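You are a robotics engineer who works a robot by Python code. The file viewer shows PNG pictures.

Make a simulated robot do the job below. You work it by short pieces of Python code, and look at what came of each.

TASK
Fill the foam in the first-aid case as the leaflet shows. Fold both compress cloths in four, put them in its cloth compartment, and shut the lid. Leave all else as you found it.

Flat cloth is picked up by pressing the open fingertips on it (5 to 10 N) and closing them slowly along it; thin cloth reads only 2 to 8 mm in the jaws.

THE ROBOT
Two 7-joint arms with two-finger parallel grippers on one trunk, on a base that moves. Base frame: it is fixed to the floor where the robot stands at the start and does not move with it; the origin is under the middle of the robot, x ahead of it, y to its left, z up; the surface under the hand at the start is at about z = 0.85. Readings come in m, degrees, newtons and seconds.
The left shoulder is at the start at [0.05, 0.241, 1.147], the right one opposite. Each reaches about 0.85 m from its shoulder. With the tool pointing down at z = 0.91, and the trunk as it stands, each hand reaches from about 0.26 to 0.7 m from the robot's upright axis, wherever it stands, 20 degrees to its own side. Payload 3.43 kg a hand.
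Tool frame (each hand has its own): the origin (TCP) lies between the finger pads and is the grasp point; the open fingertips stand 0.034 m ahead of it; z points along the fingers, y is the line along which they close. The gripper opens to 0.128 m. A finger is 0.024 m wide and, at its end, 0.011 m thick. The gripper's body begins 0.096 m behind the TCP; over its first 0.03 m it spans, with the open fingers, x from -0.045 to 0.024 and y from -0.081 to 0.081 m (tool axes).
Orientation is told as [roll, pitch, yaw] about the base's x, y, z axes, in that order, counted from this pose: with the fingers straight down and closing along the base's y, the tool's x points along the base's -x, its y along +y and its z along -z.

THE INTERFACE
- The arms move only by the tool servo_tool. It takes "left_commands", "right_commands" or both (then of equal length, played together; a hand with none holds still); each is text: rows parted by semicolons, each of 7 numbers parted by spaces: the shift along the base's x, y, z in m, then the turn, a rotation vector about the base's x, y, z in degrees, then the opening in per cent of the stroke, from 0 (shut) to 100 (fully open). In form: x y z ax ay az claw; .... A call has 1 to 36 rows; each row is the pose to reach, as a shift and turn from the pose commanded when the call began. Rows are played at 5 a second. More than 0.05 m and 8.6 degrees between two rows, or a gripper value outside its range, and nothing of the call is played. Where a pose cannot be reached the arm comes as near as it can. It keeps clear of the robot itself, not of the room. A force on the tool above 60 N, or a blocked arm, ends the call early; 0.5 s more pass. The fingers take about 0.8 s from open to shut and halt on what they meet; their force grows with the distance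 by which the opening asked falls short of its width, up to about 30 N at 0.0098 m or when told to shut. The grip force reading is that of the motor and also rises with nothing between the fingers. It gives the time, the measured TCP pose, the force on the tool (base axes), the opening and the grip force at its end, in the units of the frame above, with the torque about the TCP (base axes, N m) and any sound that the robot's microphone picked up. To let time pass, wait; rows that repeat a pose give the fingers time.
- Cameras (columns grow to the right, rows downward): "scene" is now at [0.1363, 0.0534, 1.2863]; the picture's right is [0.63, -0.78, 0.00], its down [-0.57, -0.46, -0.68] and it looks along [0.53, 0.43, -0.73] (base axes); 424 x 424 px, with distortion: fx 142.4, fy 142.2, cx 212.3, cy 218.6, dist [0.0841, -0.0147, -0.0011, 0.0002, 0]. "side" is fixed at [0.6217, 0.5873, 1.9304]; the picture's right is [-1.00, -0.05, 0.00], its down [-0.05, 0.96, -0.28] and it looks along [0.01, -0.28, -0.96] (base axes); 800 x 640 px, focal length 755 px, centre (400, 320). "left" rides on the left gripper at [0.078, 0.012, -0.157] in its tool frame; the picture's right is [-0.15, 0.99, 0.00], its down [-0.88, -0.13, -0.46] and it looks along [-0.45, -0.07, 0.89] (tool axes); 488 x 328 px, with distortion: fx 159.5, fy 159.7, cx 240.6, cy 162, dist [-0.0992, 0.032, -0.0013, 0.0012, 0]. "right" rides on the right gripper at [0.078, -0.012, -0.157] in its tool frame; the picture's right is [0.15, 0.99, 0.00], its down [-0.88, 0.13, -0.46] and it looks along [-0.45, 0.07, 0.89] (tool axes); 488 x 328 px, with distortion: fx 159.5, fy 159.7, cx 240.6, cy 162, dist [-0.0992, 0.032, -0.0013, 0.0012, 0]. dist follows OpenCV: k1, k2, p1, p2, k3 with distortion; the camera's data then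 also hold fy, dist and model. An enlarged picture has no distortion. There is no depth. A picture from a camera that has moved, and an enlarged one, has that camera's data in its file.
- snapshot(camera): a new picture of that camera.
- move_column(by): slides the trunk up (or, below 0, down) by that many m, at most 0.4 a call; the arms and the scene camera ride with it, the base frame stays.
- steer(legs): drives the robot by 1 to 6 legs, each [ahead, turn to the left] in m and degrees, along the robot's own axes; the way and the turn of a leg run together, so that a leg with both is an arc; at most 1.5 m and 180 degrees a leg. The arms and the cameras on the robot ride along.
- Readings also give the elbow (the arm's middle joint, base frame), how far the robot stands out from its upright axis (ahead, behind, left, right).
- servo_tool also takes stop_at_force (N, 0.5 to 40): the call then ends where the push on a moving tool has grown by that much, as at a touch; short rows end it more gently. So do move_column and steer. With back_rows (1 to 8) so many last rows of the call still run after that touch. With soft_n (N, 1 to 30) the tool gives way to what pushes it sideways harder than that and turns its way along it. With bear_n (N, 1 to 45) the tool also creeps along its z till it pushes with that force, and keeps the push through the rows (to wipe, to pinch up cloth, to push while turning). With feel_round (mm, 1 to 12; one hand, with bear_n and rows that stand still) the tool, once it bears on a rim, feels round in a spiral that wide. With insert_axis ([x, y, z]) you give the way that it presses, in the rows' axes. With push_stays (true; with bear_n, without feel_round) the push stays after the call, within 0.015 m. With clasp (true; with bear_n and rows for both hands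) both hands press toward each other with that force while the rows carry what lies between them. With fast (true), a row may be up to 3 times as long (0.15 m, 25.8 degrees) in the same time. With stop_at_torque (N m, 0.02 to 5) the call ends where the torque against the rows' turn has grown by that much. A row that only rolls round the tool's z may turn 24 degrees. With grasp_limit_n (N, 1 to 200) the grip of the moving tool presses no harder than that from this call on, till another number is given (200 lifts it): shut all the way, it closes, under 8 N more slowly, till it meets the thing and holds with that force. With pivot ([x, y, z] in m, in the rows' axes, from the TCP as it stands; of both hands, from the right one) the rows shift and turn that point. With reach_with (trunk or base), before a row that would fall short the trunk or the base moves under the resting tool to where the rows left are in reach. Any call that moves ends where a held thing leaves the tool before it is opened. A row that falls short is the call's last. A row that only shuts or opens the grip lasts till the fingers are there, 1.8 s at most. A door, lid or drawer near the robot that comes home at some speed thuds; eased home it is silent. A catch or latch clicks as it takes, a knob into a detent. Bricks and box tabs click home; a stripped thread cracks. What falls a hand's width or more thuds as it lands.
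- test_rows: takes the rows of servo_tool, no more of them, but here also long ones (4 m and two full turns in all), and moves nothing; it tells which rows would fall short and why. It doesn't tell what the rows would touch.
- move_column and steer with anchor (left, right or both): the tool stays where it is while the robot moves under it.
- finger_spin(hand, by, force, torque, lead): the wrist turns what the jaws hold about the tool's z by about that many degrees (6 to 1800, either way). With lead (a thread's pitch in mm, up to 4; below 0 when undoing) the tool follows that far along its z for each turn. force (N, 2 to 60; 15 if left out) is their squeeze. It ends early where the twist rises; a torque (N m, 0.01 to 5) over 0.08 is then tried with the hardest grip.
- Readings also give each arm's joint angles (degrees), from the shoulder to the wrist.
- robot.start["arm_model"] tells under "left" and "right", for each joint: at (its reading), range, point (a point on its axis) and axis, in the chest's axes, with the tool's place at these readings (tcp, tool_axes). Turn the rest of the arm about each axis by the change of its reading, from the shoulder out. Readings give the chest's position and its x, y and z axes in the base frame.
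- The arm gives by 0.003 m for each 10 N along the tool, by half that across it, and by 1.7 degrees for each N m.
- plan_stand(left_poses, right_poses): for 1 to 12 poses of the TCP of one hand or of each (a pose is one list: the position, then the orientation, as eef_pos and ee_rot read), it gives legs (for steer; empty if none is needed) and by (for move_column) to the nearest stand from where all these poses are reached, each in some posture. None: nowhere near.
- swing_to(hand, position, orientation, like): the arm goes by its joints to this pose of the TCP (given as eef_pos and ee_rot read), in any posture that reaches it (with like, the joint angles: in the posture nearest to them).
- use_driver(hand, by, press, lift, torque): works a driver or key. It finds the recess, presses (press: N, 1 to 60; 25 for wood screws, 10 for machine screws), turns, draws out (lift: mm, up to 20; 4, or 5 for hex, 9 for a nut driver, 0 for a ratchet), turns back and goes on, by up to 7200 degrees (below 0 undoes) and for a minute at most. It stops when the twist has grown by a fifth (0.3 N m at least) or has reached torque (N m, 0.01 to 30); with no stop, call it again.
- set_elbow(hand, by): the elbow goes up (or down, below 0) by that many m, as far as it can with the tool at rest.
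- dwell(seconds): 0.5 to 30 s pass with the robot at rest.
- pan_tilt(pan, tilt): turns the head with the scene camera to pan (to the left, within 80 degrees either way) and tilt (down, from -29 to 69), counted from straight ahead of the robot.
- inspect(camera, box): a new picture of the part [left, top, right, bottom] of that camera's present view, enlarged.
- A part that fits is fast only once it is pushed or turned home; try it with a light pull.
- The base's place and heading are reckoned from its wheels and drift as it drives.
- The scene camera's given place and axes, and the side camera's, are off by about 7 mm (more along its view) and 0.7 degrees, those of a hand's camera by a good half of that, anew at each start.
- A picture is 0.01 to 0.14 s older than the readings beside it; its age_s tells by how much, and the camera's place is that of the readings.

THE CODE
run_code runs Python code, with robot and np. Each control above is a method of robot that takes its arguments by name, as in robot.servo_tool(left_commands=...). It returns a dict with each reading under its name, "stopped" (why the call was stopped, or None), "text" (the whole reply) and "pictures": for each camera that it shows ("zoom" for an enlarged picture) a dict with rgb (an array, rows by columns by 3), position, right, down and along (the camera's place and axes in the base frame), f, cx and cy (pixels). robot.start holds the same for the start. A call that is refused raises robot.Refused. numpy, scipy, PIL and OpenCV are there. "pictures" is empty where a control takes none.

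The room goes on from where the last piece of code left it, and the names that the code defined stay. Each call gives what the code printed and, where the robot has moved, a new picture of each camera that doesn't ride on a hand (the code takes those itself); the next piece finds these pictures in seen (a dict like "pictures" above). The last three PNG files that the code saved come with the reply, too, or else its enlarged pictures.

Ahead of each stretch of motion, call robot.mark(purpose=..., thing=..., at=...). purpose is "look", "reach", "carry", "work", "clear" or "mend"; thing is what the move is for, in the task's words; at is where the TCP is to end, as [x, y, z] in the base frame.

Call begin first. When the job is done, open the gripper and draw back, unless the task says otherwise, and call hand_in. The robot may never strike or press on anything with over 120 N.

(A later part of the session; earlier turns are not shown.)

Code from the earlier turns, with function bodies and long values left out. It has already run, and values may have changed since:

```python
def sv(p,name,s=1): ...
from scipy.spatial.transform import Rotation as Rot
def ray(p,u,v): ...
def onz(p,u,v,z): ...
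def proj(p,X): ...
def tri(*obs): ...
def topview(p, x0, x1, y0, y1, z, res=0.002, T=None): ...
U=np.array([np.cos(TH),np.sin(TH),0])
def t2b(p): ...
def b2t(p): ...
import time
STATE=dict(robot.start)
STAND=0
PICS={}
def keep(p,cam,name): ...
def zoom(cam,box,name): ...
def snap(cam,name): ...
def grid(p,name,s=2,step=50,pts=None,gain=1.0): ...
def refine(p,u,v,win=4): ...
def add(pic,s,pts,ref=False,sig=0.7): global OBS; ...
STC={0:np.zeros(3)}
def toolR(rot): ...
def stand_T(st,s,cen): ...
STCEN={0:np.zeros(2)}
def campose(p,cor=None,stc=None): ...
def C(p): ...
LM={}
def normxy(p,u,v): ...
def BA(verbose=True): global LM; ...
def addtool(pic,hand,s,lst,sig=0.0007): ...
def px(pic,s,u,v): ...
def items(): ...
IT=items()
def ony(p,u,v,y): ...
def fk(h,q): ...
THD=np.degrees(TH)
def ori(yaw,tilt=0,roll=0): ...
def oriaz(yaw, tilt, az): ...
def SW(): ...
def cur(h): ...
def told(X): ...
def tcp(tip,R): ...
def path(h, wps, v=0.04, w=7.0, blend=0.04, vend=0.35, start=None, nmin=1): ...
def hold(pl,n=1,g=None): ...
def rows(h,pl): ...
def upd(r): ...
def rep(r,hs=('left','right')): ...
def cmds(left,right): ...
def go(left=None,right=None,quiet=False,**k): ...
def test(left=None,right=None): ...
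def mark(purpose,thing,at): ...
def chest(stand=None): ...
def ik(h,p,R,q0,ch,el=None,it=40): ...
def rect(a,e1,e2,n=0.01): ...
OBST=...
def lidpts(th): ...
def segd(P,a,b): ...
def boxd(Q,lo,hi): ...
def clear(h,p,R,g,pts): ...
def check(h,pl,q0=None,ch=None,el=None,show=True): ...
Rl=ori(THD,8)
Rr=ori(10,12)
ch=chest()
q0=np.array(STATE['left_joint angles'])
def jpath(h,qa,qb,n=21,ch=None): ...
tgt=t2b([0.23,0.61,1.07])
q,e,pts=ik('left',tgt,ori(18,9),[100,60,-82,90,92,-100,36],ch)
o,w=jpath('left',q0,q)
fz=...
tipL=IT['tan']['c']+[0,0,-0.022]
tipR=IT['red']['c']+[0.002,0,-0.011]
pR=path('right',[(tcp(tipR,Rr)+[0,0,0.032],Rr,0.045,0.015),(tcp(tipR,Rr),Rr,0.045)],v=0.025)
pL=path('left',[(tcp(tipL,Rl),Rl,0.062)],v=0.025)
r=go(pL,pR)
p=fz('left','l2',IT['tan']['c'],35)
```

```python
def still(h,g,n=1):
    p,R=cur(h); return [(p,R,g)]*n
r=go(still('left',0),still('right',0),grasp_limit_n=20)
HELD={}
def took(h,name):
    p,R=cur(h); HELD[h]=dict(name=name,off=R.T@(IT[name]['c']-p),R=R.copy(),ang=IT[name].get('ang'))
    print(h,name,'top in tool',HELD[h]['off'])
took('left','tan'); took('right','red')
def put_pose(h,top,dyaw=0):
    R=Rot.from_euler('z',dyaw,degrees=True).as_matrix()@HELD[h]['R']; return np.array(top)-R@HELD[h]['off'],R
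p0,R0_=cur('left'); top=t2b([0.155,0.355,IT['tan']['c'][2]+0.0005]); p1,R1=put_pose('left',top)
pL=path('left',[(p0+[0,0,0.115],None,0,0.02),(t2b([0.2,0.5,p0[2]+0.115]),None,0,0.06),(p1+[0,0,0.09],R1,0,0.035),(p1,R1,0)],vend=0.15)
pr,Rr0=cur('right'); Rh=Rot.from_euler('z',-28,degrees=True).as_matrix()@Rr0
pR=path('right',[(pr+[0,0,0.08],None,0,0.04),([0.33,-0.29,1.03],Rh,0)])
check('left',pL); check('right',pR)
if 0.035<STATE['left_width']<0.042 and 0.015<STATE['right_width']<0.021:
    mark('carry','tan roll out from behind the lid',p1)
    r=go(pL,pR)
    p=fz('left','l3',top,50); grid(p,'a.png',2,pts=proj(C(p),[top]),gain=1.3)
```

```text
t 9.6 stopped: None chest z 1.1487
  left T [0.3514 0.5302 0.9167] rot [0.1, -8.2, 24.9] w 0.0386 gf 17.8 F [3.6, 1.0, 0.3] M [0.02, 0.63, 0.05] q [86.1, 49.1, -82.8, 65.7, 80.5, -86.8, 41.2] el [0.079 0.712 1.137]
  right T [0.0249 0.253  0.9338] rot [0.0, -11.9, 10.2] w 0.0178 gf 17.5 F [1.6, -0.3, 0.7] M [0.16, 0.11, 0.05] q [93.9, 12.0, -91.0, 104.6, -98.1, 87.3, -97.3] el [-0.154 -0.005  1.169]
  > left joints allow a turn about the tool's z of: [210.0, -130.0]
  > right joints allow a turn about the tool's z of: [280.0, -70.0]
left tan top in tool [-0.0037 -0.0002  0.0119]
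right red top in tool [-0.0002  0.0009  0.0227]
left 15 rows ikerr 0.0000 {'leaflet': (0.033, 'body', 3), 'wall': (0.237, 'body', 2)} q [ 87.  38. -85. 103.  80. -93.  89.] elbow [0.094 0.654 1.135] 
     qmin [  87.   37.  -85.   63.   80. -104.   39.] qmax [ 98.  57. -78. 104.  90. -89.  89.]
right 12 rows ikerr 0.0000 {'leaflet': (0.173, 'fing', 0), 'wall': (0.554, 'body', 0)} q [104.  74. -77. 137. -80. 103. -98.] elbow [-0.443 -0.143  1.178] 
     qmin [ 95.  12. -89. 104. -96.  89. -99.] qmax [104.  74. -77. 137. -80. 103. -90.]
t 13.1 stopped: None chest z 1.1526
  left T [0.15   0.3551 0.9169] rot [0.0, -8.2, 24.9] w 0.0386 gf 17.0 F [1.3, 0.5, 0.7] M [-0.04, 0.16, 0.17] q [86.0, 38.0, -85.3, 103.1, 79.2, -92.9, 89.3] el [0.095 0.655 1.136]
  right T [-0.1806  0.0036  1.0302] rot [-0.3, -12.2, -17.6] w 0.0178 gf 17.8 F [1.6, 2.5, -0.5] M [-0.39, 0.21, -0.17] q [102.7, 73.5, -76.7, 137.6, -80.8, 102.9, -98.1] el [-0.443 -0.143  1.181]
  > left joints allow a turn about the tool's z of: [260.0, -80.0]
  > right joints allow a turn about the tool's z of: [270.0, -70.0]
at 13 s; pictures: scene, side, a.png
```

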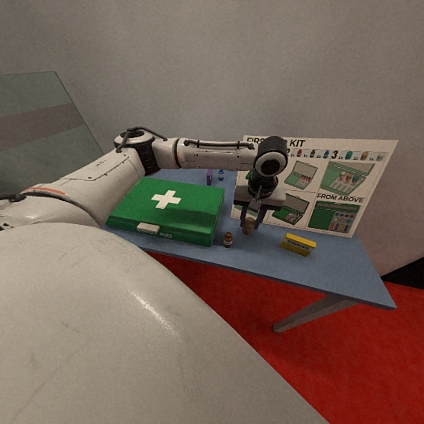

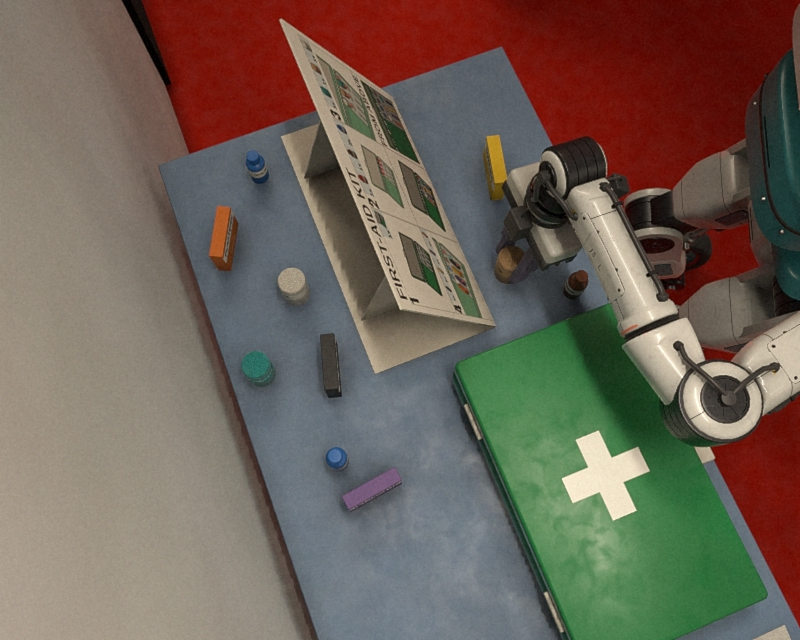

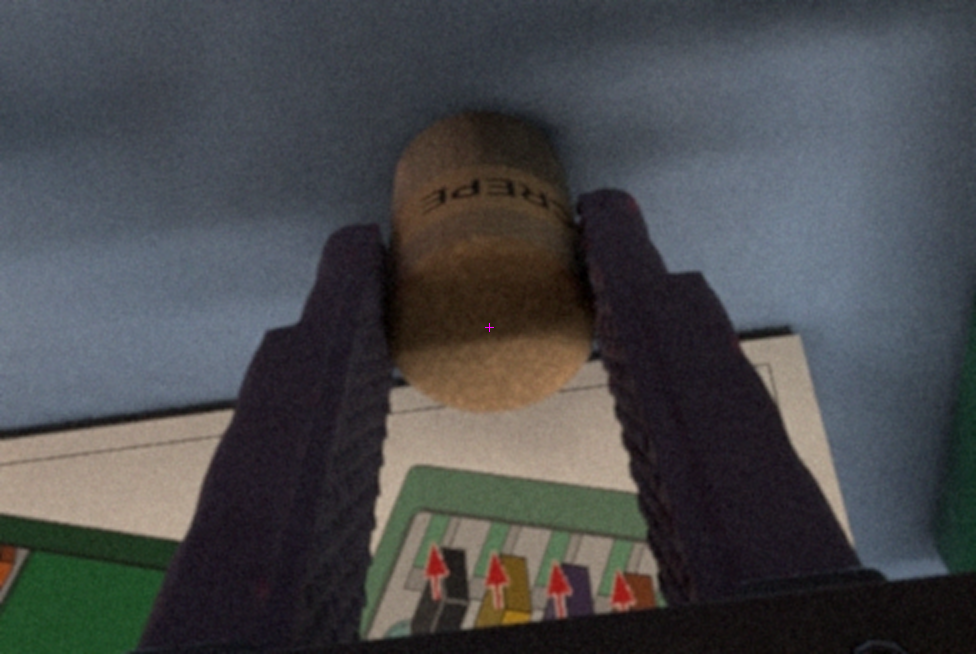

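```python
def letgo(h):
    p,R=cur(h); H=HELD.pop(h); IT[H['name']]['c']=p+R@H['off']
    if H['ang'] is not None:
        a=np.radians(H['ang']); d=R@H['R'].T@np.array([np.cos(a),np.sin(a),0]); IT[H['name']]['ang']=np.degrees(np.arctan2(d[1],d[0]))%180
def corners(k,dz=0):
    c=IT[k]['c']+[0,0,dz]; a=np.radians(IT[k]['ang']); d=np.array([np.cos(a),np.sin(a),0]); n=np.array([-d[1],d[0],0])
    return [c+s*0.04*d+t*0.01*n for s in(-1,1) for t in(-1,1)]
p0,R0_=cur('left')
mark('clear','tan roll',p0+[0,0,0.08]); r=go(still('left',0.056),quiet=True); letgo('left')
Rp=ori(IT['purple']['ang'],20); tipP=IT['purple']['c']+[0,0,-0.02]; gp=tcp(tipP,Rp)
pL=path('left',[(p0+[0,0,0.09],None,0.056,0.035),(t2b([0.21,0.52,1.02]),None,0.045,0.08),(gp+[0,0,0.085]-0.02*U,Rp,0.04,0.03),(gp+[0,0,0.04],Rp,0.04)])
check('left',pL); mark('reach','purple box',gp); r=go(pL)
p=fz('left','l4',IT['purple']['c'],50); grid(p,'a.png',2,pts=proj(C(p),corners('purple')+[IT['blue2']['c']]),gain=1.3)
```

```text
left 15 rows ikerr 0.0000 {'leaflet': (0.052, 'fing', 6), 'wall': (0.143, 'fing', 14)} q [ 89.  43. -81.  44.  73. -78.  33.] elbow [0.089 0.682 1.153] 
     qmin [  88.   38.  -84.   44.   73. -102.   33.] qmax [ 95.  61. -78. 104.  88. -78.  89.]
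t 17.1 stopped: None chest z 1.1513
  left T [0.4483 0.5852 0.9569] rot [-0.1, -20.0, 31.7] w 0.0405 gf 0.1 F [1.5, 1.0, 0.1] M [-0.13, 0.25, 0.03] q [88.9, 43.5, -79.9, 43.9, 72.2, -78.8, 32.1] el [0.088 0.683 1.15 ]
  > left joints allow a turn about the tool's z of: [200.0, -140.0]
at 17 s; pictures: scene, side, a.png
```

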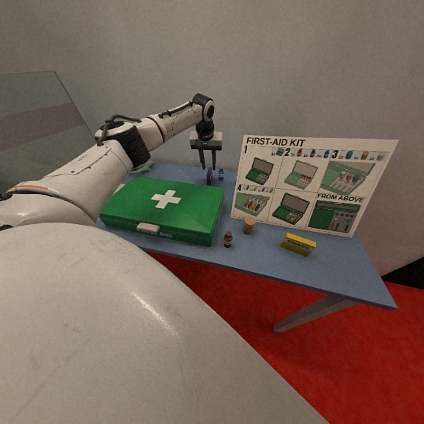

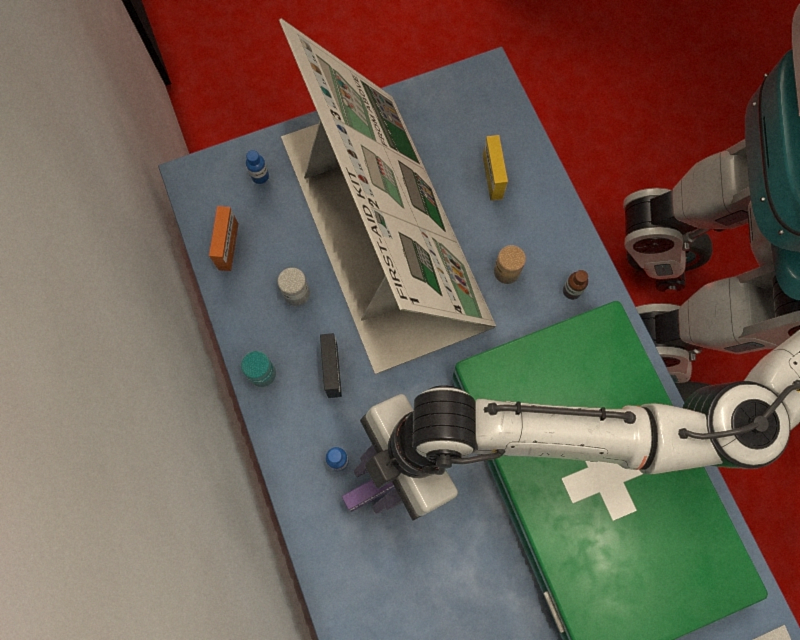

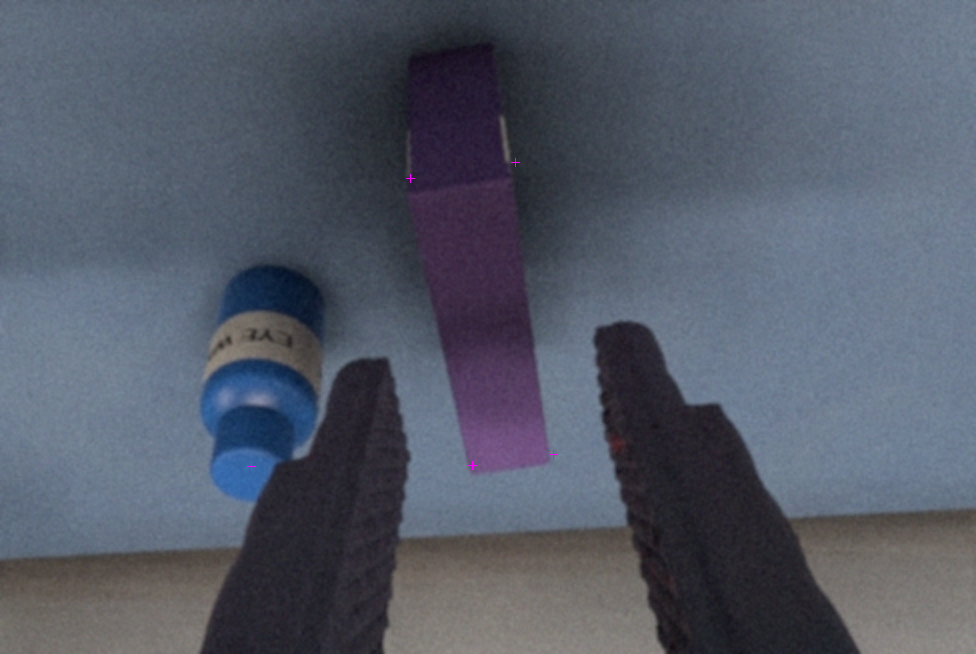

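```python
p=fz('left','l4b',IT['purple']['c'],50); print(p['age_s'],np.abs(p['rgb'].astype(float)-PICS['l4']['rgb']).mean())
add('l4',2,dict(pFR=(411,194),pFL=(513,178),pBR=(472,473),pBL=(550,462),blue2=(250,473)),sig=1.5)
BA(); new=items()
for k in('purple','blue2','blue1','white','teal','orange','black','yellow','brown'): IT[k]=new[k]
print(b2t(IT['purple']['c']),b2t(IT['blue2']['c']),LM['tFR'])
tipP=IT['purple']['c']+[0,0,-0.02]; gp=tcp(tipP,Rp)
pL=path('left',[(gp,Rp,0.04)],v=0.025); r=go(hold(pL,1,0.04)+[(gp,Rp,0)])
took('left','purple')
p0,R0_=cur('left'); top=t2b([0.148,0.287,IT['purple']['c'][2]+0.0005]); p1,R1=put_pose('left',top,THD-IT['purple']['ang'])
pL=path('left',[(p0+[0,0,0.115],None,0,0.025),(t2b([0.2,0.52,p0[2]+0.115]),None,0,0.07),(p1+[0,0,0.105],R1,0,0.03),(p1,R1,0)],vend=0.15)
check('left',pL)
if 0.016<STATE['left_width']<0.022:
    mark('carry','purple box out from behind the lid',p1); r=go(pL)
    p=fz('left','l5',top,50); grid(p,'a.png',2,pts=proj(C(p),[top]),gain=1.3)
```

```text
0.081 10.359176818569209
rms 0.48 tool [-0.3 -0.1 -0.  -0.2 -0.2  0.2 -0.6 -0.6  0.4  0.1  0.4 -0.5 -0.3  0.  -0.9  0.2 -0.3 -0.5  0.  -0. ]
scene [ 0.2  -0.45  0.28] [-0.7  1.9  6.2]
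side [ 0.33 -0.36 -0.29] [ 1.  -3.9  5.3]
left [-0.17 -0.1   0.  ] [-3.5 -1.8  0.2]
right [-0.34  0.    0.09] [ 1.4 -1.5 -4.1]
[0.4605 0.586  0.9073] [0.4916 0.5289 0.9135] [ 0.5033 -0.2314  0.8473]
t 19.7 stopped: None chest z 1.1513
  left T [0.4486 0.5842 0.9193] rot [0.2, -20.0, 32.0] w 0.0189 gf 17.8 F [2.4, 1.4, 1.2] M [-0.33, 0.46, 0.06] q [84.8, 43.2, -79.6, 43.8, 71.4, -75.2, 33.4] el [0.088 0.682 1.133]
  > left joints allow a turn about the tool's z of: [200.0, -140.0]
left purple top in tool [-0.0072  0.0002  0.0154]
left 20 rows ikerr 0.0000 {'leaflet': (0.062, 'fing', 19), 'wall': (0.145, 'fing', 2)} q [ 86.  25. -87. 102.  67. -96. 101.] elbow [0.098 0.583 1.132] 
     qmin [  86.   24.  -87.   41.   67. -106.   30.] qmax [ 96.  63. -76. 115.  80. -77. 101.]
t 24.2 stopped: None chest z 1.1535
  left T [0.1361 0.2863 0.9201] rot [0.0, -20.1, 24.9] w 0.0189 gf 17.4 F [0.9, -0.9, 0.8] M [0.1, 0.25, 0.15] q [90.2, 25.0, -92.4, 102.3, 70.1, -92.1, 102.3] el [0.098 0.584 1.154]
  > left joints allow a turn about the tool's z of: [270.0, -80.0]
at 24 s; pictures: scene, side, a.png
```

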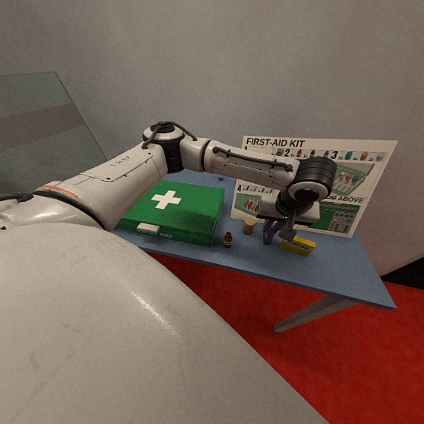

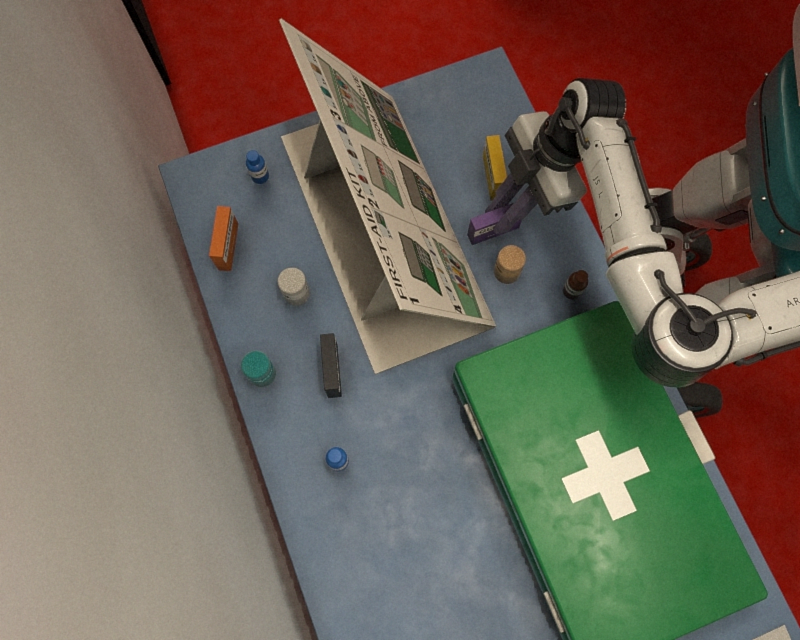

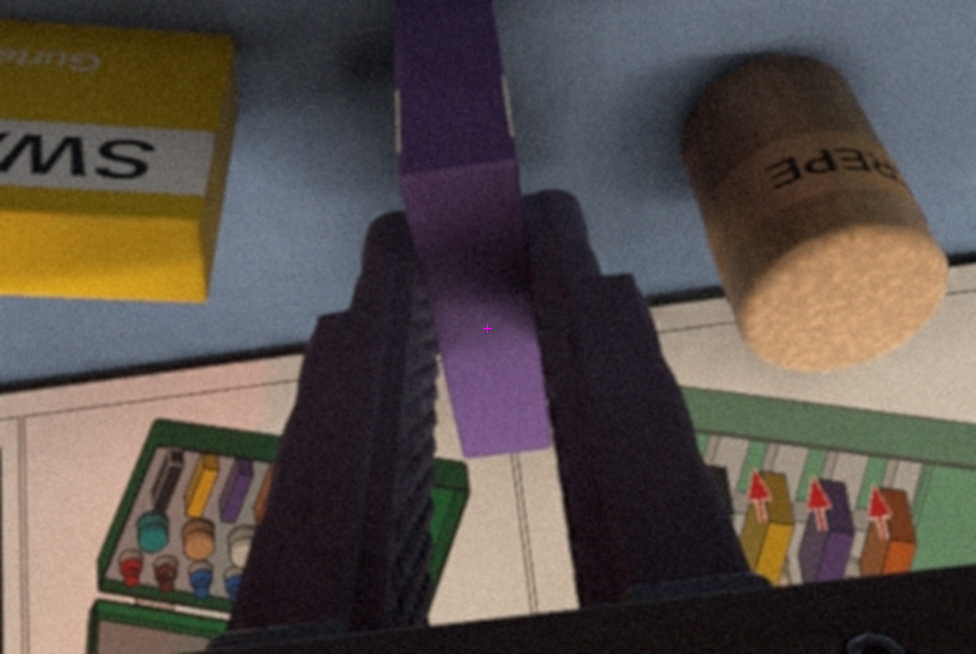

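```python
p=PICS['l4b']; grid(p,'b.png',2,pts=proj(C(p),[LM[k] for k in('pFR','pFL','pBR','pBL','blue2')]),gain=1.3)
p0,R0_=cur('left')
mark('clear','purple box',p0+[0,0,0.08]); r=go(still('left',0.034),quiet=True); letgo('left')
Rb=ori(THD-8,30); tipB=IT['blue2']['c']+0.005*U+[0,0,-0.009]; gp=tcp(tipB,Rb)
pL=path('left',[(p0+[0,0,0.085],None,0.036,0.03),(t2b([0.2,0.52,1.015]),None,0.04,0.08),(gp+[0,0,0.08]-0.03*U,Rb,0.042,0.03),(gp+[0,0,0.03]-0.008*U,Rb,0.042)])
check('left',pL); mark('reach','blue bottle',gp); r=go(pL)
time.sleep(0.3)
p=fz('left','l6',IT['blue2']['c'],40); grid(p,'a.png',2,pts=proj(C(p),[IT['blue2']['c']]),gain=1.3)
```

```text
left 17 rows ikerr 0.0000 {'leaflet': (0.033, 'body', 12), 'wall': (0.114, 'fing', 16)} q [ 90.  44. -85.  50.  75. -66.  25.] elbow [0.088 0.685 1.153] 
     qmin [ 90.  25. -91.  50.  72. -99.  25.] qmax [ 99.  65. -85. 116.  80. -66. 102.]
t 28.8 stopped: None chest z 1.1519
  left T [0.4715 0.5315 0.9639] rot [0.3, -29.8, 16.7] w 0.0397 gf 0.1 F [2.3, 3.9, -0.1] M [-0.62, 0.49, -0.2] q [89.4, 43.6, -84.6, 50.0, 73.9, -66.4, 25.3] el [0.088 0.684 1.151]
  > left joints allow a turn about the tool's z of: [190.0, -150.0]
at 29 s; pictures: scene, side, b.png, a.png
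```

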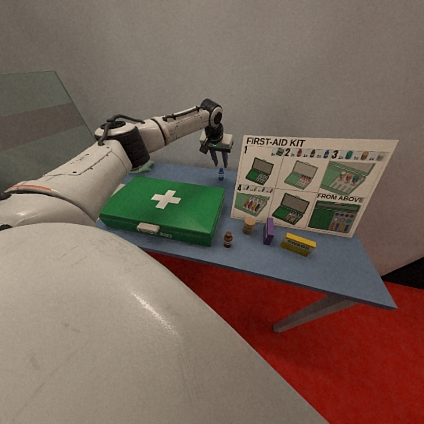

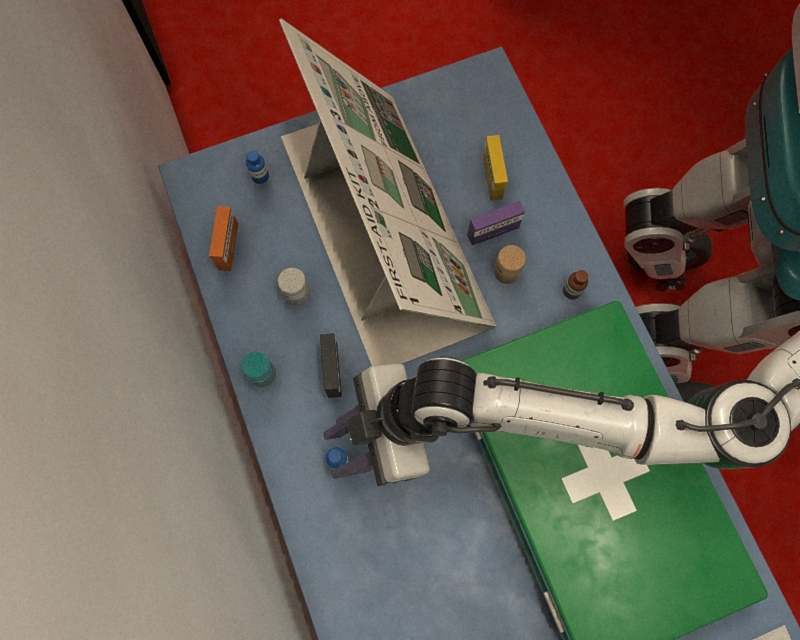

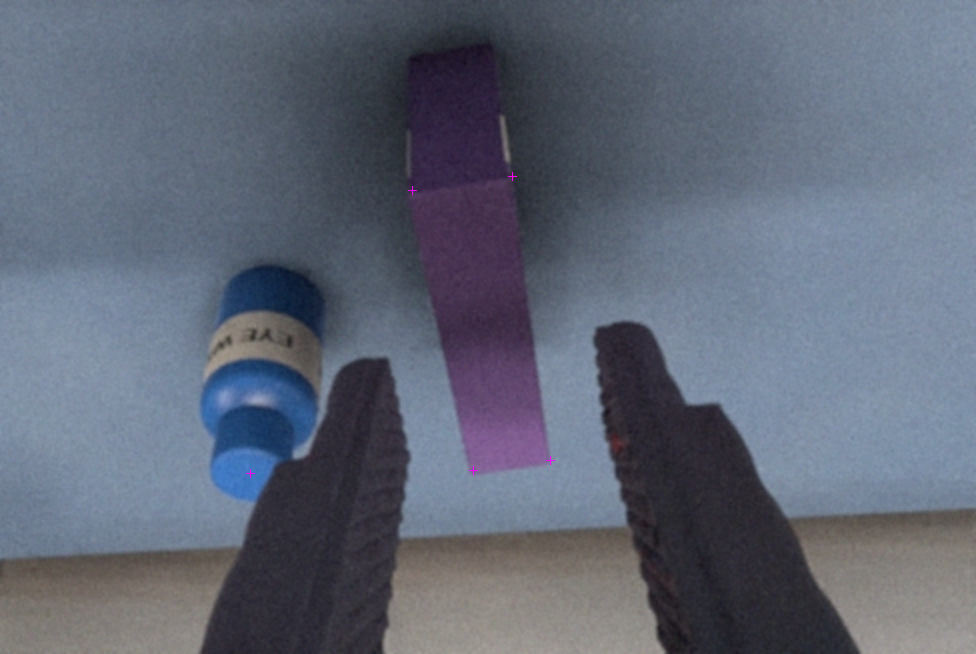

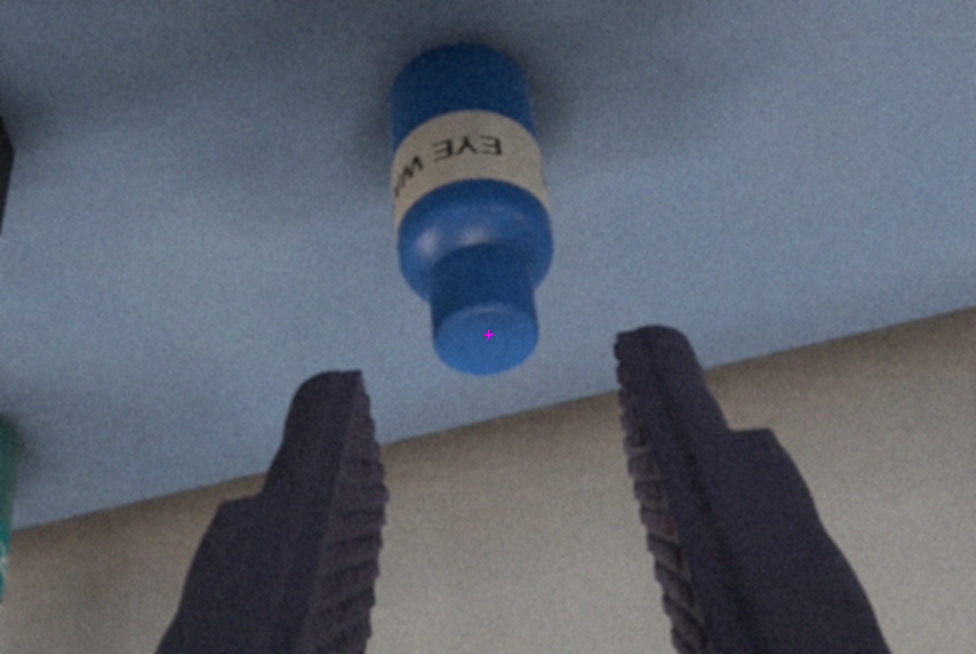

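```python
add('l6',2,dict(blue2=(486,340)),sig=1.5); BA(); IT['blue2']['c']=LM['blue2'].copy(); print(b2t(LM['blue2']))
tipB=IT['blue2']['c']+0.005*U+[0,0,-0.0095]; gp=tcp(tipB,Rb)
pL=path('left',[(gp,Rb,0.04)],v=0.02); r=go(hold(pL,1,0.04)+[(gp,Rb,0)])
took('left','blue2')
p0,R0_=cur('left'); top=t2b([0.16,0.421,IT['blue2']['c'][2]+0.0002]); p1,R1=put_pose('left',top,5)
pL=path('left',[(p0+[0,0,0.115]-0.01*U,None,0,0.03),(t2b([0.19,0.5,p0[2]+0.115]),None,0,0.05),(p1+[0,0,0.11],R1,0,0.025),(p1,R1,0)],vend=0.15)
check('left',pL)
if 0.015<STATE['left_width']<0.022:
    mark('carry','blue bottle out from behind the lid',p1); r=go(pL)
    p=fz('left','l7',top,60); grid(p,'a.png',2,pts=proj(C(p),[top]),gain=1.3)
```

```text
rms 0.49 tool [-0.2 -0.1  0.1 -0.3 -0.2  0.2 -0.7 -0.6  0.4  0.1  0.4 -0.5 -0.4  0.  -0.9  0.2 -0.3 -0.6 -0.  -0.1]
scene [ 0.22 -0.44  0.28] [-0.9  2.   6. ]
side [ 0.32 -0.37 -0.27] [ 1.4 -4.2  5.2]
left [-0.18 -0.11  0.01] [-3.5 -1.8  0. ]
right [-0.34  0.01  0.09] [ 1.4 -1.5 -4.2]
[0.4915 0.5287 0.9142]
t 31.2 stopped: None chest z 1.1518
  left T [0.4794 0.5307 0.9339] rot [-0.1, -30.0, 17.0] w 0.0178 gf 17.1 F [1.3, 0.6, 1.9] M [-0.24, 0.39, 0.09] q [86.1, 41.9, -83.9, 46.1, 73.9, -62.6, 23.8] el [0.09  0.674 1.137]
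  > left joints allow a turn about the tool's z of: [190.0, -150.0]
left blue2 top in tool [-0.0007 -0.0002  0.0232]
left 17 rows ikerr 0.0000 {'leaflet': (0.037, 'body', 4), 'wall': (0.111, 'fing', 0)} q [ 89.  52. -92. 129.  58. -93.  99.] elbow [0.074 0.725 1.149] 
     qmin [  88.   42.  -92.   47.   58. -101.   23.] qmax [101.  67. -81. 129.  75. -65.  99.]
t 35.0 stopped: None chest z 1.1528
  left T [0.1478 0.4216 0.934 ] rot [-0.1, -30.2, 21.9] w 0.0178 gf 16.6 F [3.4, 2.0, 1.8] M [-0.46, 0.73, -0.06] q [90.3, 51.7, -93.5, 129.2, 58.3, -92.2, 99.4] el [0.074 0.725 1.153]
  > left joints allow a turn about the tool's z of: [290.0, -80.0]
at 35 s; pictures: scene, side, a.png
```

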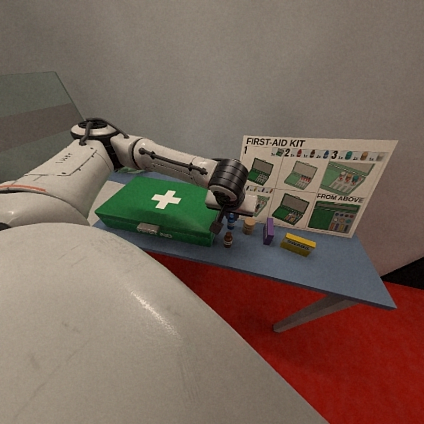

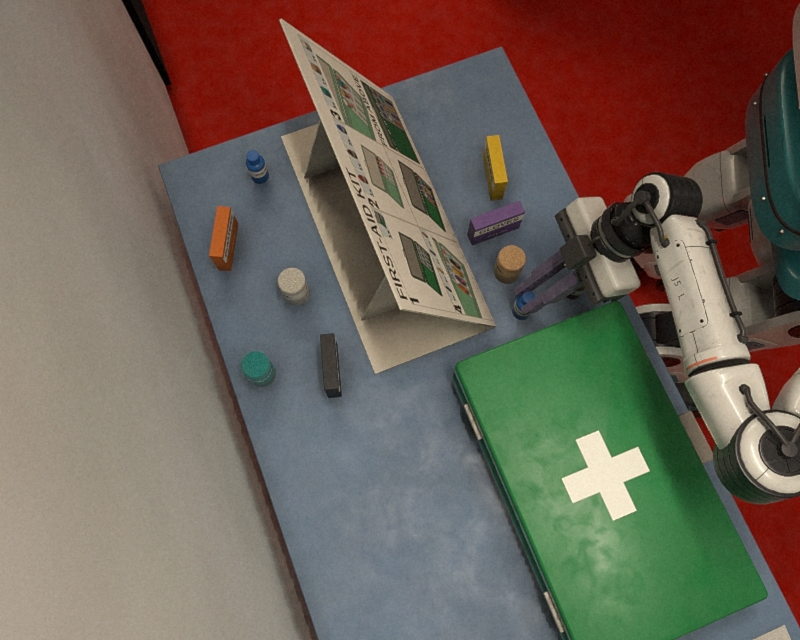

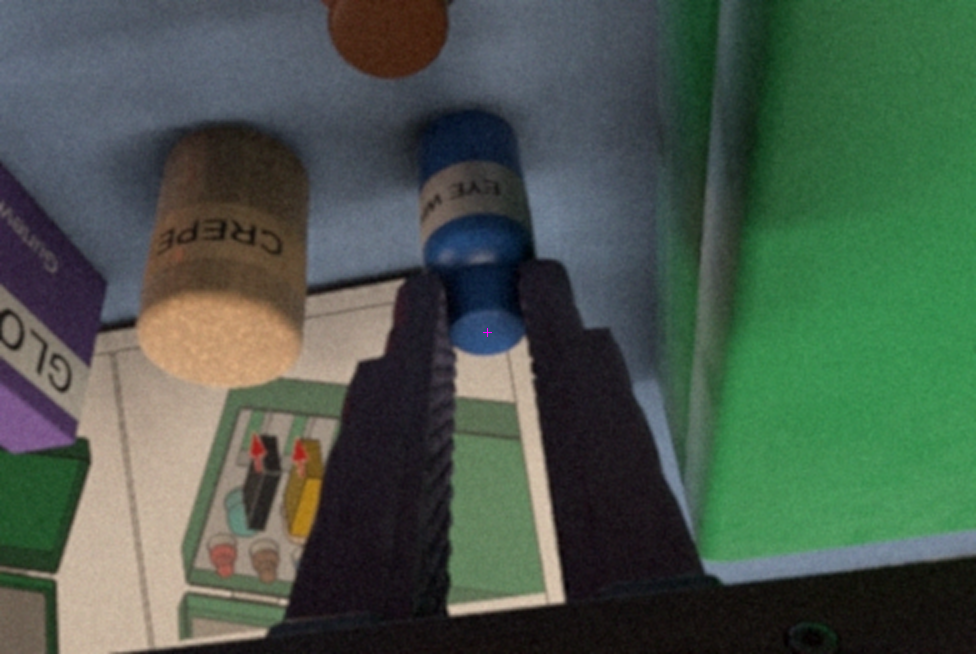

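```python
OBST['lid']=lidpts(100)
def pickpose(k,yaw,tilt,az,depth,shift=0):
    R=oriaz(THD+yaw,tilt,THD+az); a=np.radians(THD+az)
    return tcp(IT[k]['c']+[0,0,-depth]+shift*np.array([np.cos(a),np.sin(a),0]),R),R
cands={'blue1':[(0,0,0),(0,8,0),(-90,0,0),(-60,0,0),(-90,8,0)],'white':[(0,0,0),(-90,0,0),(-60,0,0),(90,0,0)],'teal':[(0,12,10),(0,15,10),(10,15,10)],
 'orange':[(IT['orange']['ang']-THD-180,0,0),(IT['orange']['ang']-THD,0,0),(IT['orange']['ang']-THD-90,10,IT['orange']['ang']-THD-90),(IT['orange']['ang']-THD,10,IT['orange']['ang']-THD),(IT['orange']['ang']-THD,10,0)],
 'black':[(IT['black']['ang']-THD,0,0),(IT['black']['ang']-THD-180,0,0)]}
for stand in [(-0.21,0.41,30,1.229),(-0.215,0.36,40,1.229)]:
    chs=chest(stand); print('STAND',stand,'shoulder',b2t(chs[0]+chs[1]@[0.05,-0.241,0]))
    for k,cs in cands.items():
        for c in cs:
            p,R=pickpose(k,*c,0.011 if 'blue' in k else 0.018)
            s=''
            for el in(None,0.3):
                q,e,pts=ik('right',p,R,[92,0,-90,50,-90,90,-90+(c[0]-stand[2])*-1*0],chs,None,80)
                if el: 
                    q,e,pts=ik('right',p,R,q+[8,-5,-35,0,30,0,0],chs,None,80)
                cl=clear('right',p,R,0.05,pts)
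                s+=' | e%.3f q%s elz %.3f '%(e,q.round(0),pts[3][2])+' '.join('%s %.3f %s'%(n[:2],d,kk[:4]) for n,(d,kk) in cl.items() if d<0.06)
            print(k,np.round(c),s)
```

```text
STAND (-0.21, 0.41, 30, 1.229) shoulder [-0.0462  0.2263  1.229 ]
blue1 [0 0 0]  | e0.000 q[  84.   81.  -94.   68.  -87.   80. -163.] elz 1.221 le 0.000 cam | e0.000 q[ 109.   79. -125.   68.  -80.   76. -164.] elz 1.241 le 0.000 cam
blue1 [0 8 0]  | e0.000 q[  86.   88.  -97.   80.  -91.   72. -158.] elz 1.224 le 0.000 cam | e0.000 q[ 110.   88. -122.   80.  -90.   71. -158.] elz 1.229 le 0.000 cam
blue1 [-90   0   0]  | e0.000 q[ 84.  81. -94.  68. -87.  80. -73.] elz 1.221 le 0.029 fore | e0.000 q[ 108.   79. -125.   68.  -80.   76.  -74.] elz 1.241 le 0.032 body
blue1 [-60   0   0]  | e0.000 q[  84.   81.  -94.   68.  -87.   80. -103.] elz 1.221 le 0.008 cam | e0.000 q[ 109.   79. -125.   68.  -80.   76. -104.] elz 1.241 le 0.008 cam
blue1 [-90   8   0]  | e0.000 q[ 84.  88. -95.  80. -91.  72. -68.] elz 1.224 le 0.015 body | e0.000 q[ 109.   88. -121.   80.  -90.   71.  -68.] elz 1.229 le 0.015 body
white [0 0 0]  | e0.000 q[  83.   60.  -93.   72.  -90.   81. -138.] elz 1.208 le 0.000 cam | e0.000 q[ 103.   56. -126.   72.  -74.   69. -139.] elz 1.260 le 0.000 cam
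white [-90   0   0]  | e0.000 q[ 83.  60. -93.  72. -91.  81. -48.] elz 1.207 le 0.022 fore | e0.000 q[ 103.   56. -125.   72.  -75.   69.  -49.] elz 1.259 le 0.039 fore
white [-60   0   0]  | e0.000 q[ 83.  60. -93.  72. -91.  81. -78.] elz 1.207 le 0.019 cam | e0.000 q[ 103.   56. -126.   72.  -75.   69.  -79.] elz 1.260 le 0.019 cam
white [90  0  0]  | e0.173 q[ 117.   59. -146.  107. -111.   54. -171.] elz 1.292 le -0.038 neck | e0.173 q[ 117.   59. -146.  107. -111.   54. -171.] elz 1.292 le -0.038 neck
teal [ 0 12 10]  | e0.000 q[  83.   42.  -93.   53.  -96.   71. -137.] elz 1.200 le 0.021 fore wa 0.050 body | e0.000 q[  98.   38. -127.   53.  -71.   59. -139.] elz 1.251 le 0.037 cam wa 0.050 body
teal [ 0 15 10]  | e0.000 q[  84.   45.  -95.   59.  -98.   68. -133.] elz 1.201 le 0.019 fore wa 0.055 fing | e0.000 q[  99.   40. -128.   59.  -76.   55. -134.] elz 1.257 le 0.027 cam wa 0.055 fing
teal [10 15 10]  | e0.000 q[  84.   45.  -95.   59.  -98.   68. -143.] elz 1.202 le 0.019 fore wa 0.047 body | e0.000 q[  99.   40. -128.   59.  -76.   55. -144.] elz 1.257 le 0.027 cam wa 0.047 body
orange [-116.    0.    0.]  | e0.000 q[ 82.  54. -91.  37. -86.  82. -52.] elz 1.201 le 0.026 fore wa 0.012 body | e0.000 q[  95.   52. -127.   37.  -61.   73.  -54.] elz 1.235 le 0.045 fore wa 0.012 body
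orange [64.  0.  0.]  | e0.247 q[ 133.   72. -146.  100. -101.   59. -171.] elz 1.291 le 0.041 wris wa 0.006 body | e0.245 q[ 133.   72. -146.  100. -101.   59. -171.] elz 1.290 le 0.040 wris wa 0.006 body
orange [-26.  10. -26.]  | e0.000 q[  84.   64.  -96.   60.  -95.   73. -126.] elz 1.211 le 0.024 fore wa 0.035 body | e0.000 q[ 103.   60. -130.   60.  -77.   63. -127.] elz 1.255 le 0.028 cam wa 0.035 body
orange [64. 10. 64.]  | e0.339 q[ 128.   74. -134.   96. -104.   49. -171.] elz 1.281 wa 0.016 body | e0.406 q[ 143.   71. -146.   98.  -99.   44. -171.] elz 1.309 wa 0.016 body
orange [64. 10.  0.]  | e0.250 q[ 128.   63. -146.   91. -103.   46. -171.] elz 1.307 le 0.046 wris wa 0.028 body | e0.250 q[ 128.   63. -146.   91. -103.   46. -171.] elz 1.307 le 0.046 wris wa 0.028 body
black [75.  0.  0.]  | e0.156 q[ 106.   50. -123.   87.  -96.   67. -171.] elz 1.275 le 0.014 wris li 0.043 wris | e0.169 q[ 107.   51. -125.   87.  -95.   67. -171.] elz 1.279 le 0.018 wris li 0.047 body
black [-105.    0.    0.]  | e0.000 q[ 83.  42. -92.  65. -92.  82. -22.] elz 1.200 le 0.020 fore li 0.047 body | e0.000 q[ 100.   38. -124.   65.  -70.   69.  -24.] elz 1.261 le 0.032 body li 0.047 body
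STAND (-0.215, 0.36, 40, 1.229) shoulder [-0.0218  0.2075  1.229 ]
blue1 [0 0 0]  | e0.000 q[  85.   95.  -96.   78.  -87.   79. -157.] elz 1.227 le 0.000 cam | e0.000 q[ 106.   95. -115.   78.  -89.   81. -157.] elz 1.218 le 0.000 cam
blue1 [0 8 0]  | e0.000 q[  87.  101.  -99.   89.  -93.   71. -152.] elz 1.228 le 0.000 cam | e0.000 q[ 104.  102. -111.   89.  -96.   75. -152.] elz 1.211 le 0.000 cam
blue1 [-90   0   0]  | e0.000 q[ 85.  95. -96.  78. -87.  79. -67.] elz 1.227 le 0.031 fore | e0.000 q[ 106.   95. -115.   78.  -89.   81.  -67.] elz 1.218 le 0.029 fore
blue1 [-60   0   0]  | e0.000 q[ 85.  95. -96.  78. -87.  79. -97.] elz 1.227 le 0.008 cam | e0.000 q[ 106.   95. -115.   78.  -89.   81.  -97.] elz 1.218 le 0.008 cam
blue1 [-90   8   0]  | e0.000 q[ 86. 101. -98.  89. -93.  71. -62.] elz 1.229 le 0.015 body | e0.000 q[ 103.  102. -111.   89.  -96.   75.  -62.] elz 1.212 le 0.015 body
white [0 0 0]  | e0.000 q[  83.   71.  -94.   79.  -90.   79. -132.] elz 1.213 le 0.000 cam | e0.000 q[ 106.   68. -126.   79.  -80.   71. -132.] elz 1.254 le 0.000 cam
white [-90   0   0]  | e0.000 q[ 83.  71. -93.  79. -90.  80. -42.] elz 1.213 le 0.026 fore | e0.000 q[ 106.   68. -125.   79.  -80.   71.  -42.] elz 1.253 le 0.040 fore
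white [-60   0   0]  | e0.000 q[ 83.  71. -94.  79. -90.  80. -72.] elz 1.213 le 0.019 cam | e0.000 q[ 106.   68. -125.   79.  -80.   71.  -72.] elz 1.253 le 0.019 cam
white [90  0  0]  | e0.161 q[ 121.   69. -146.  109. -109.   62. -171.] elz 1.278 le -0.033 neck | e0.262 q[ 131.   63. -146.  108. -104.   55. -171.] elz 1.316 le 0.010 neck
teal [ 0 12 10]  | e0.000 q[  84.   53.  -95.   61.  -96.   70. -130.] elz 1.205 le 0.027 fore wa 0.050 body | e0.000 q[ 101.   49. -128.   61.  -76.   58. -131.] elz 1.258 le 0.037 cam wa 0.050 body
teal [ 0 15 10]  | e0.000 q[  84.   56.  -96.   66.  -99.   68. -126.] elz 1.207 le 0.024 fore wa 0.055 fing | e0.000 q[ 102.   51. -129.   66.  -81.   55. -126.] elz 1.261 le 0.027 cam wa 0.055 fing
teal [10 15 10]  | e0.000 q[  84.   56.  -96.   66.  -99.   68. -136.] elz 1.208 le 0.025 fore wa 0.047 body | e0.000 q[ 103.   51. -130.   66.  -81.   55. -136.] elz 1.262 le 0.027 cam wa 0.047 body
orange [-116.    0.    0.]  | e0.000 q[ 82.  70. -93.  52. -85.  80. -42.] elz 1.211 le 0.033 fore wa 0.012 body | e0.000 q[ 102.   67. -129.   52.  -69.   72.  -44.] elz 1.245 le 0.052 fore wa 0.012 body
orange [64.  0.  0.]  | e0.264 q[ 129.   67. -146.   87.  -93.   56. -171.] elz 1.298 wa 0.006 body | e0.264 q[ 129.   67. -146.   87.  -93.   56. -171.] elz 1.298 wa 0.006 body
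orange [-26.  10. -26.]  | e0.000 q[  85.   77.  -98.   70.  -96.   73. -119.] elz 1.218 le 0.028 fore wa 0.035 body | e0.000 q[ 108.   74. -130.   70.  -86.   66. -119.] elz 1.248 le 0.028 cam wa 0.035 body
orange [64. 10. 64.]  | e0.270 q[ 140.   84. -146.   95. -106.   57. -171.] elz 1.252 wa 0.016 body | e0.277 q[ 137.   79. -146.   92. -101.   54. -171.] elz 1.269 wa 0.016 body
orange [64. 10.  0.]  | e0.238 q[ 135.   77. -146.   93. -107.   57. -171.] elz 1.274 wa 0.028 body | e0.119 q[ 124.   80. -146.   94. -110.   61. -171.] elz 1.250 le -0.004 wris wa 0.028 body
black [75.  0.  0.]  | e0.124 q[ 107.   58. -124.   88.  -94.   69. -171.] elz 1.269 le 0.018 wris li 0.040 wris | e0.088 q[ 100.   57. -117.   88.  -95.   70. -171.] elz 1.254 le 0.002 wris li 0.019 wris
black [-105.    0.    0.]  | e0.000 q[ 83.  52. -92.  71. -91.  81. -16.] elz 1.204 le 0.024 fore li 0.047 body | e0.000 q[ 102.   48. -125.   71.  -73.   69.  -17.] elz 1.262 le 0.032 body li 0.047 body
at 35 s; pictures: none, as the robot has not moved
```

```python
HG=np.array([0.302,0.682,0.909]); N0=0.0055; GRr=0.272
def lidpose(th,al,yaw=0,out=0,d=0.008):
    t=np.radians(th); r=np.array([-np.cos(t),0,np.sin(t)]); n=np.array([np.sin(t),0,np.cos(t)])
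    R=ori(THD+yaw,90-al); G=t2b(HG+(GRr+out)*r+N0*n)
    return G-(0.034-d)*R[:,2],R
chs=chest((-0.21,0.41,30,1.229)); lid=OBST.pop('lid')
for a0,a1 in[(80,55),(70,55),(60,55),(70,45)]:
    pl=[(*lidpose(th,a0+(a1-a0)*th/110),0.07) for th in np.linspace(0,110,23)]
    q,e,_=ik('left',pl[0][0],pl[0][1],[80,50,-80,120,80,-90,110],chs,None,80); print(a0,a1,q.round(0),round(e,4))
    check('left',pl,q,chs)
p0,R0_=cur('left')
mark('clear','blue bottle',p0+[0,0,0.076]); r=go(still('left',0.032),quiet=True); letgo('left')
print(STATE['trunk travel left (down, up)'])
r=upd(robot.move_column(by=STATE['trunk travel left (down, up)'][1])); rep(r)
print(STATE['robot x, y, heading'],STATE['stands out'],STATE['trunk travel left (down, up)'])
```

```text
80 55 [ 78.  43. -90. 133.  69. -85.  60.] 0.0
left 23 rows ikerr 0.0000 {'leaflet': (0.202, 'fing', 21), 'wall': (0.204, 'fing', 22)} q [100.   1. -76.  55.  76. -75.  25.] elbow [-0.018  0.786  1.288] 
     qmin [ 78.   1. -90.  55.  69. -94.  25.] qmax [102.  44. -72. 135.  89. -75.  61.]
70 55 [ 75.  49. -93. 141.  55. -80.  65.] 0.0
left 23 rows ikerr 0.0003 {'leaflet': (0.202, 'fing', 21), 'wall': (0.204, 'fing', 22)} q [101.   2. -77.  55.  77. -75.  25.] elbow [-0.018  0.786  1.291] 
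     qmin [ 75.   2. -93.  55.  55. -90.  25.] qmax [103.  49. -73. 143.  86. -75.  65.]
60 55 [  92.   49. -116.  143.   42.  -65.   76.] 0.0263
left 23 rows ikerr 0.0381 {'leaflet': (0.202, 'fing', 21), 'wall': (0.204, 'fing', 22)} q [ 123.   -3. -124.   55.  126.  -51.   20.] elbow [-0.043  0.749  1.389] 
     qmin [ 100.   -3. -146.   55.   42.  -60.   20.] qmax [ 161.   45. -124.  143.  126.  -24.   93.]
70 45 [ 75.  49. -93. 141.  55. -80.  65.] 0.0
left 23 rows ikerr 0.0047 {'leaflet': (0.202, 'fing', 21), 'wall': (0.204, 'fing', 22)} q [ 98.  10. -80.  72.  69. -66.  36.] elbow [-0.04   0.825  1.277] 
     qmin [ 75.  10. -93.  72.  55. -85.  36.] qmax [103.  49. -75. 143.  82. -66.  65.]
[-0.324, 0.077]
t 37.1 stopped: None chest z 1.2295
  left T [0.1479 0.4221 1.0105] rot [-0.1, -30.1, 21.9] w 0.0316 gf 0.0 F [2.9, 1.5, 2.3] M [-0.22, 0.62, 0.12] q [90.5, 51.8, -93.7, 129.3, 58.4, -92.2, 99.5] el [0.074 0.726 1.23 ]
  right T [-0.1804  0.0035  1.1067] rot [-0.3, -12.2, -17.6] w 0.0178 gf 17.6 F [2.7, 0.5, 1.5] M [0.0, 0.5, -0.19] q [102.8, 73.5, -76.9, 137.6, -80.8, 102.9, -98.1] el [-0.443 -0.143  1.258]
[0.0021, -0.0008, 0.0] [0.49, 0.28, 0.53, 0.6] [-0.401, 0.0]
at 37 s; pictures: scene, side
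```

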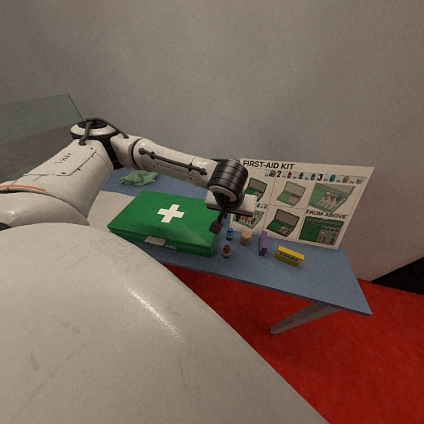

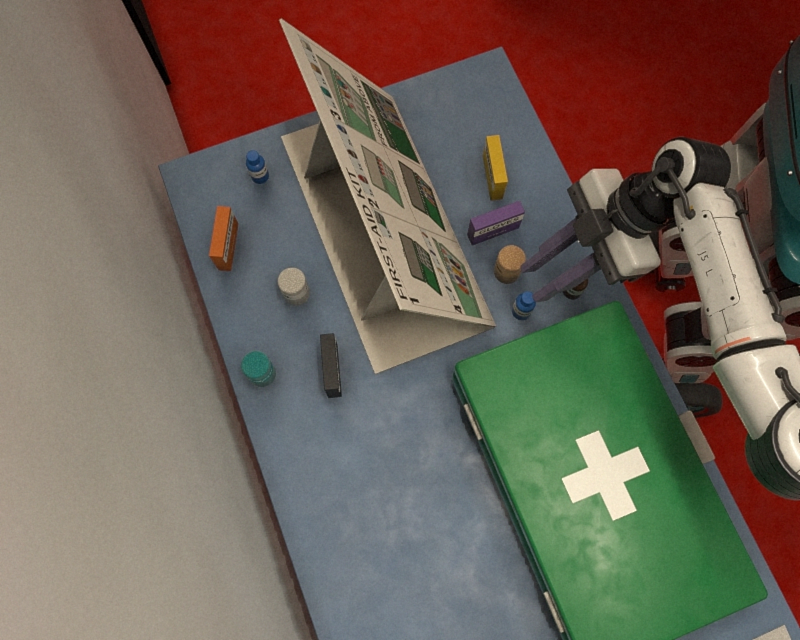

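```python
p=zoom('side',[620,380,780,508],'d2_tab'); grid(p,'c.png',1,gain=1.3)
def base_t():
    Rz,d=SW(); x,y,h=STATE['robot x, y, heading']; P=b2t(Rz@np.array([x,y,0])+d); return P[0],P[1],h+np.degrees(STC[STAND][2])-THD
print(base_t())
def newstand():
    global STAND
    Rz,d=SW(); c=np.array(STATE['robot x, y, heading'][:2]); c3=np.array([*c,0]); s=np.r_[(Rz@c3+d-c3)[:2],STC[STAND][2]]
    STAND=max(STC)+1; STC[STAND]=s; STCEN[STAND]=c
u0,v0,ph0=base_t(); turn=30-ph0; mid=np.radians(ph0+turn/2); chord=(-0.215-u0)/np.cos(mid); L=chord*np.radians(turn/2)/np.sin(np.radians(turn/2)); print(L,turn,v0+chord*np.sin(mid))
mark('reach','case lid',lidpose(0,80)[0])
r=upd(robot.steer(legs=[[float(L),float(turn)]])); newstand(); rep(r); print(base_t())
r=upd(robot.pan_tilt(pan=-15,tilt=52))
p=zoom('side',[560,230,800,500],'d3_body'); grid(p,'a.png',1.2,gain=1.3)
p=snap('scene','s3'); grid(p,'b.png',2.5,pts=proj(C(p),[LM[k] for k in LM if k[0] in 'xl']),gain=1.2)
```

```text
(np.float64(-0.356534478240056), np.float64(0.40301630962789964), np.float64(-24.8))
0.14722822409705788 54.8 0.409443352676454
t 40.3 stopped: None chest z 1.2295
  left T [0.0601 0.8359 1.0111] rot [-0.1, -30.2, 76.8] w 0.0316 gf 0.1 F [-0.8, 3.6, 1.7] M [-0.91, -0.02, -0.02] q [90.5, 51.7, -93.6, 129.3, 58.4, -92.2, 99.5] el [-0.231  0.949  1.23 ]
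  right T [0.2142 0.3274 1.1066] rot [-0.2, -12.2, 37.4] w 0.0178 gf 18.5 F [-0.7, 4.5, 0.5] M [-0.84, -0.02, -0.25] q [102.7, 73.6, -76.8, 137.6, -80.9, 102.8, -98.1] el [0.184 0.028 1.257]
(np.float64(-0.2131634897165146), np.float64(0.4126692703023541), np.float64(29.999999999999996))
at 42 s; pictures: scene, side, c.png, a.png, b.png
```

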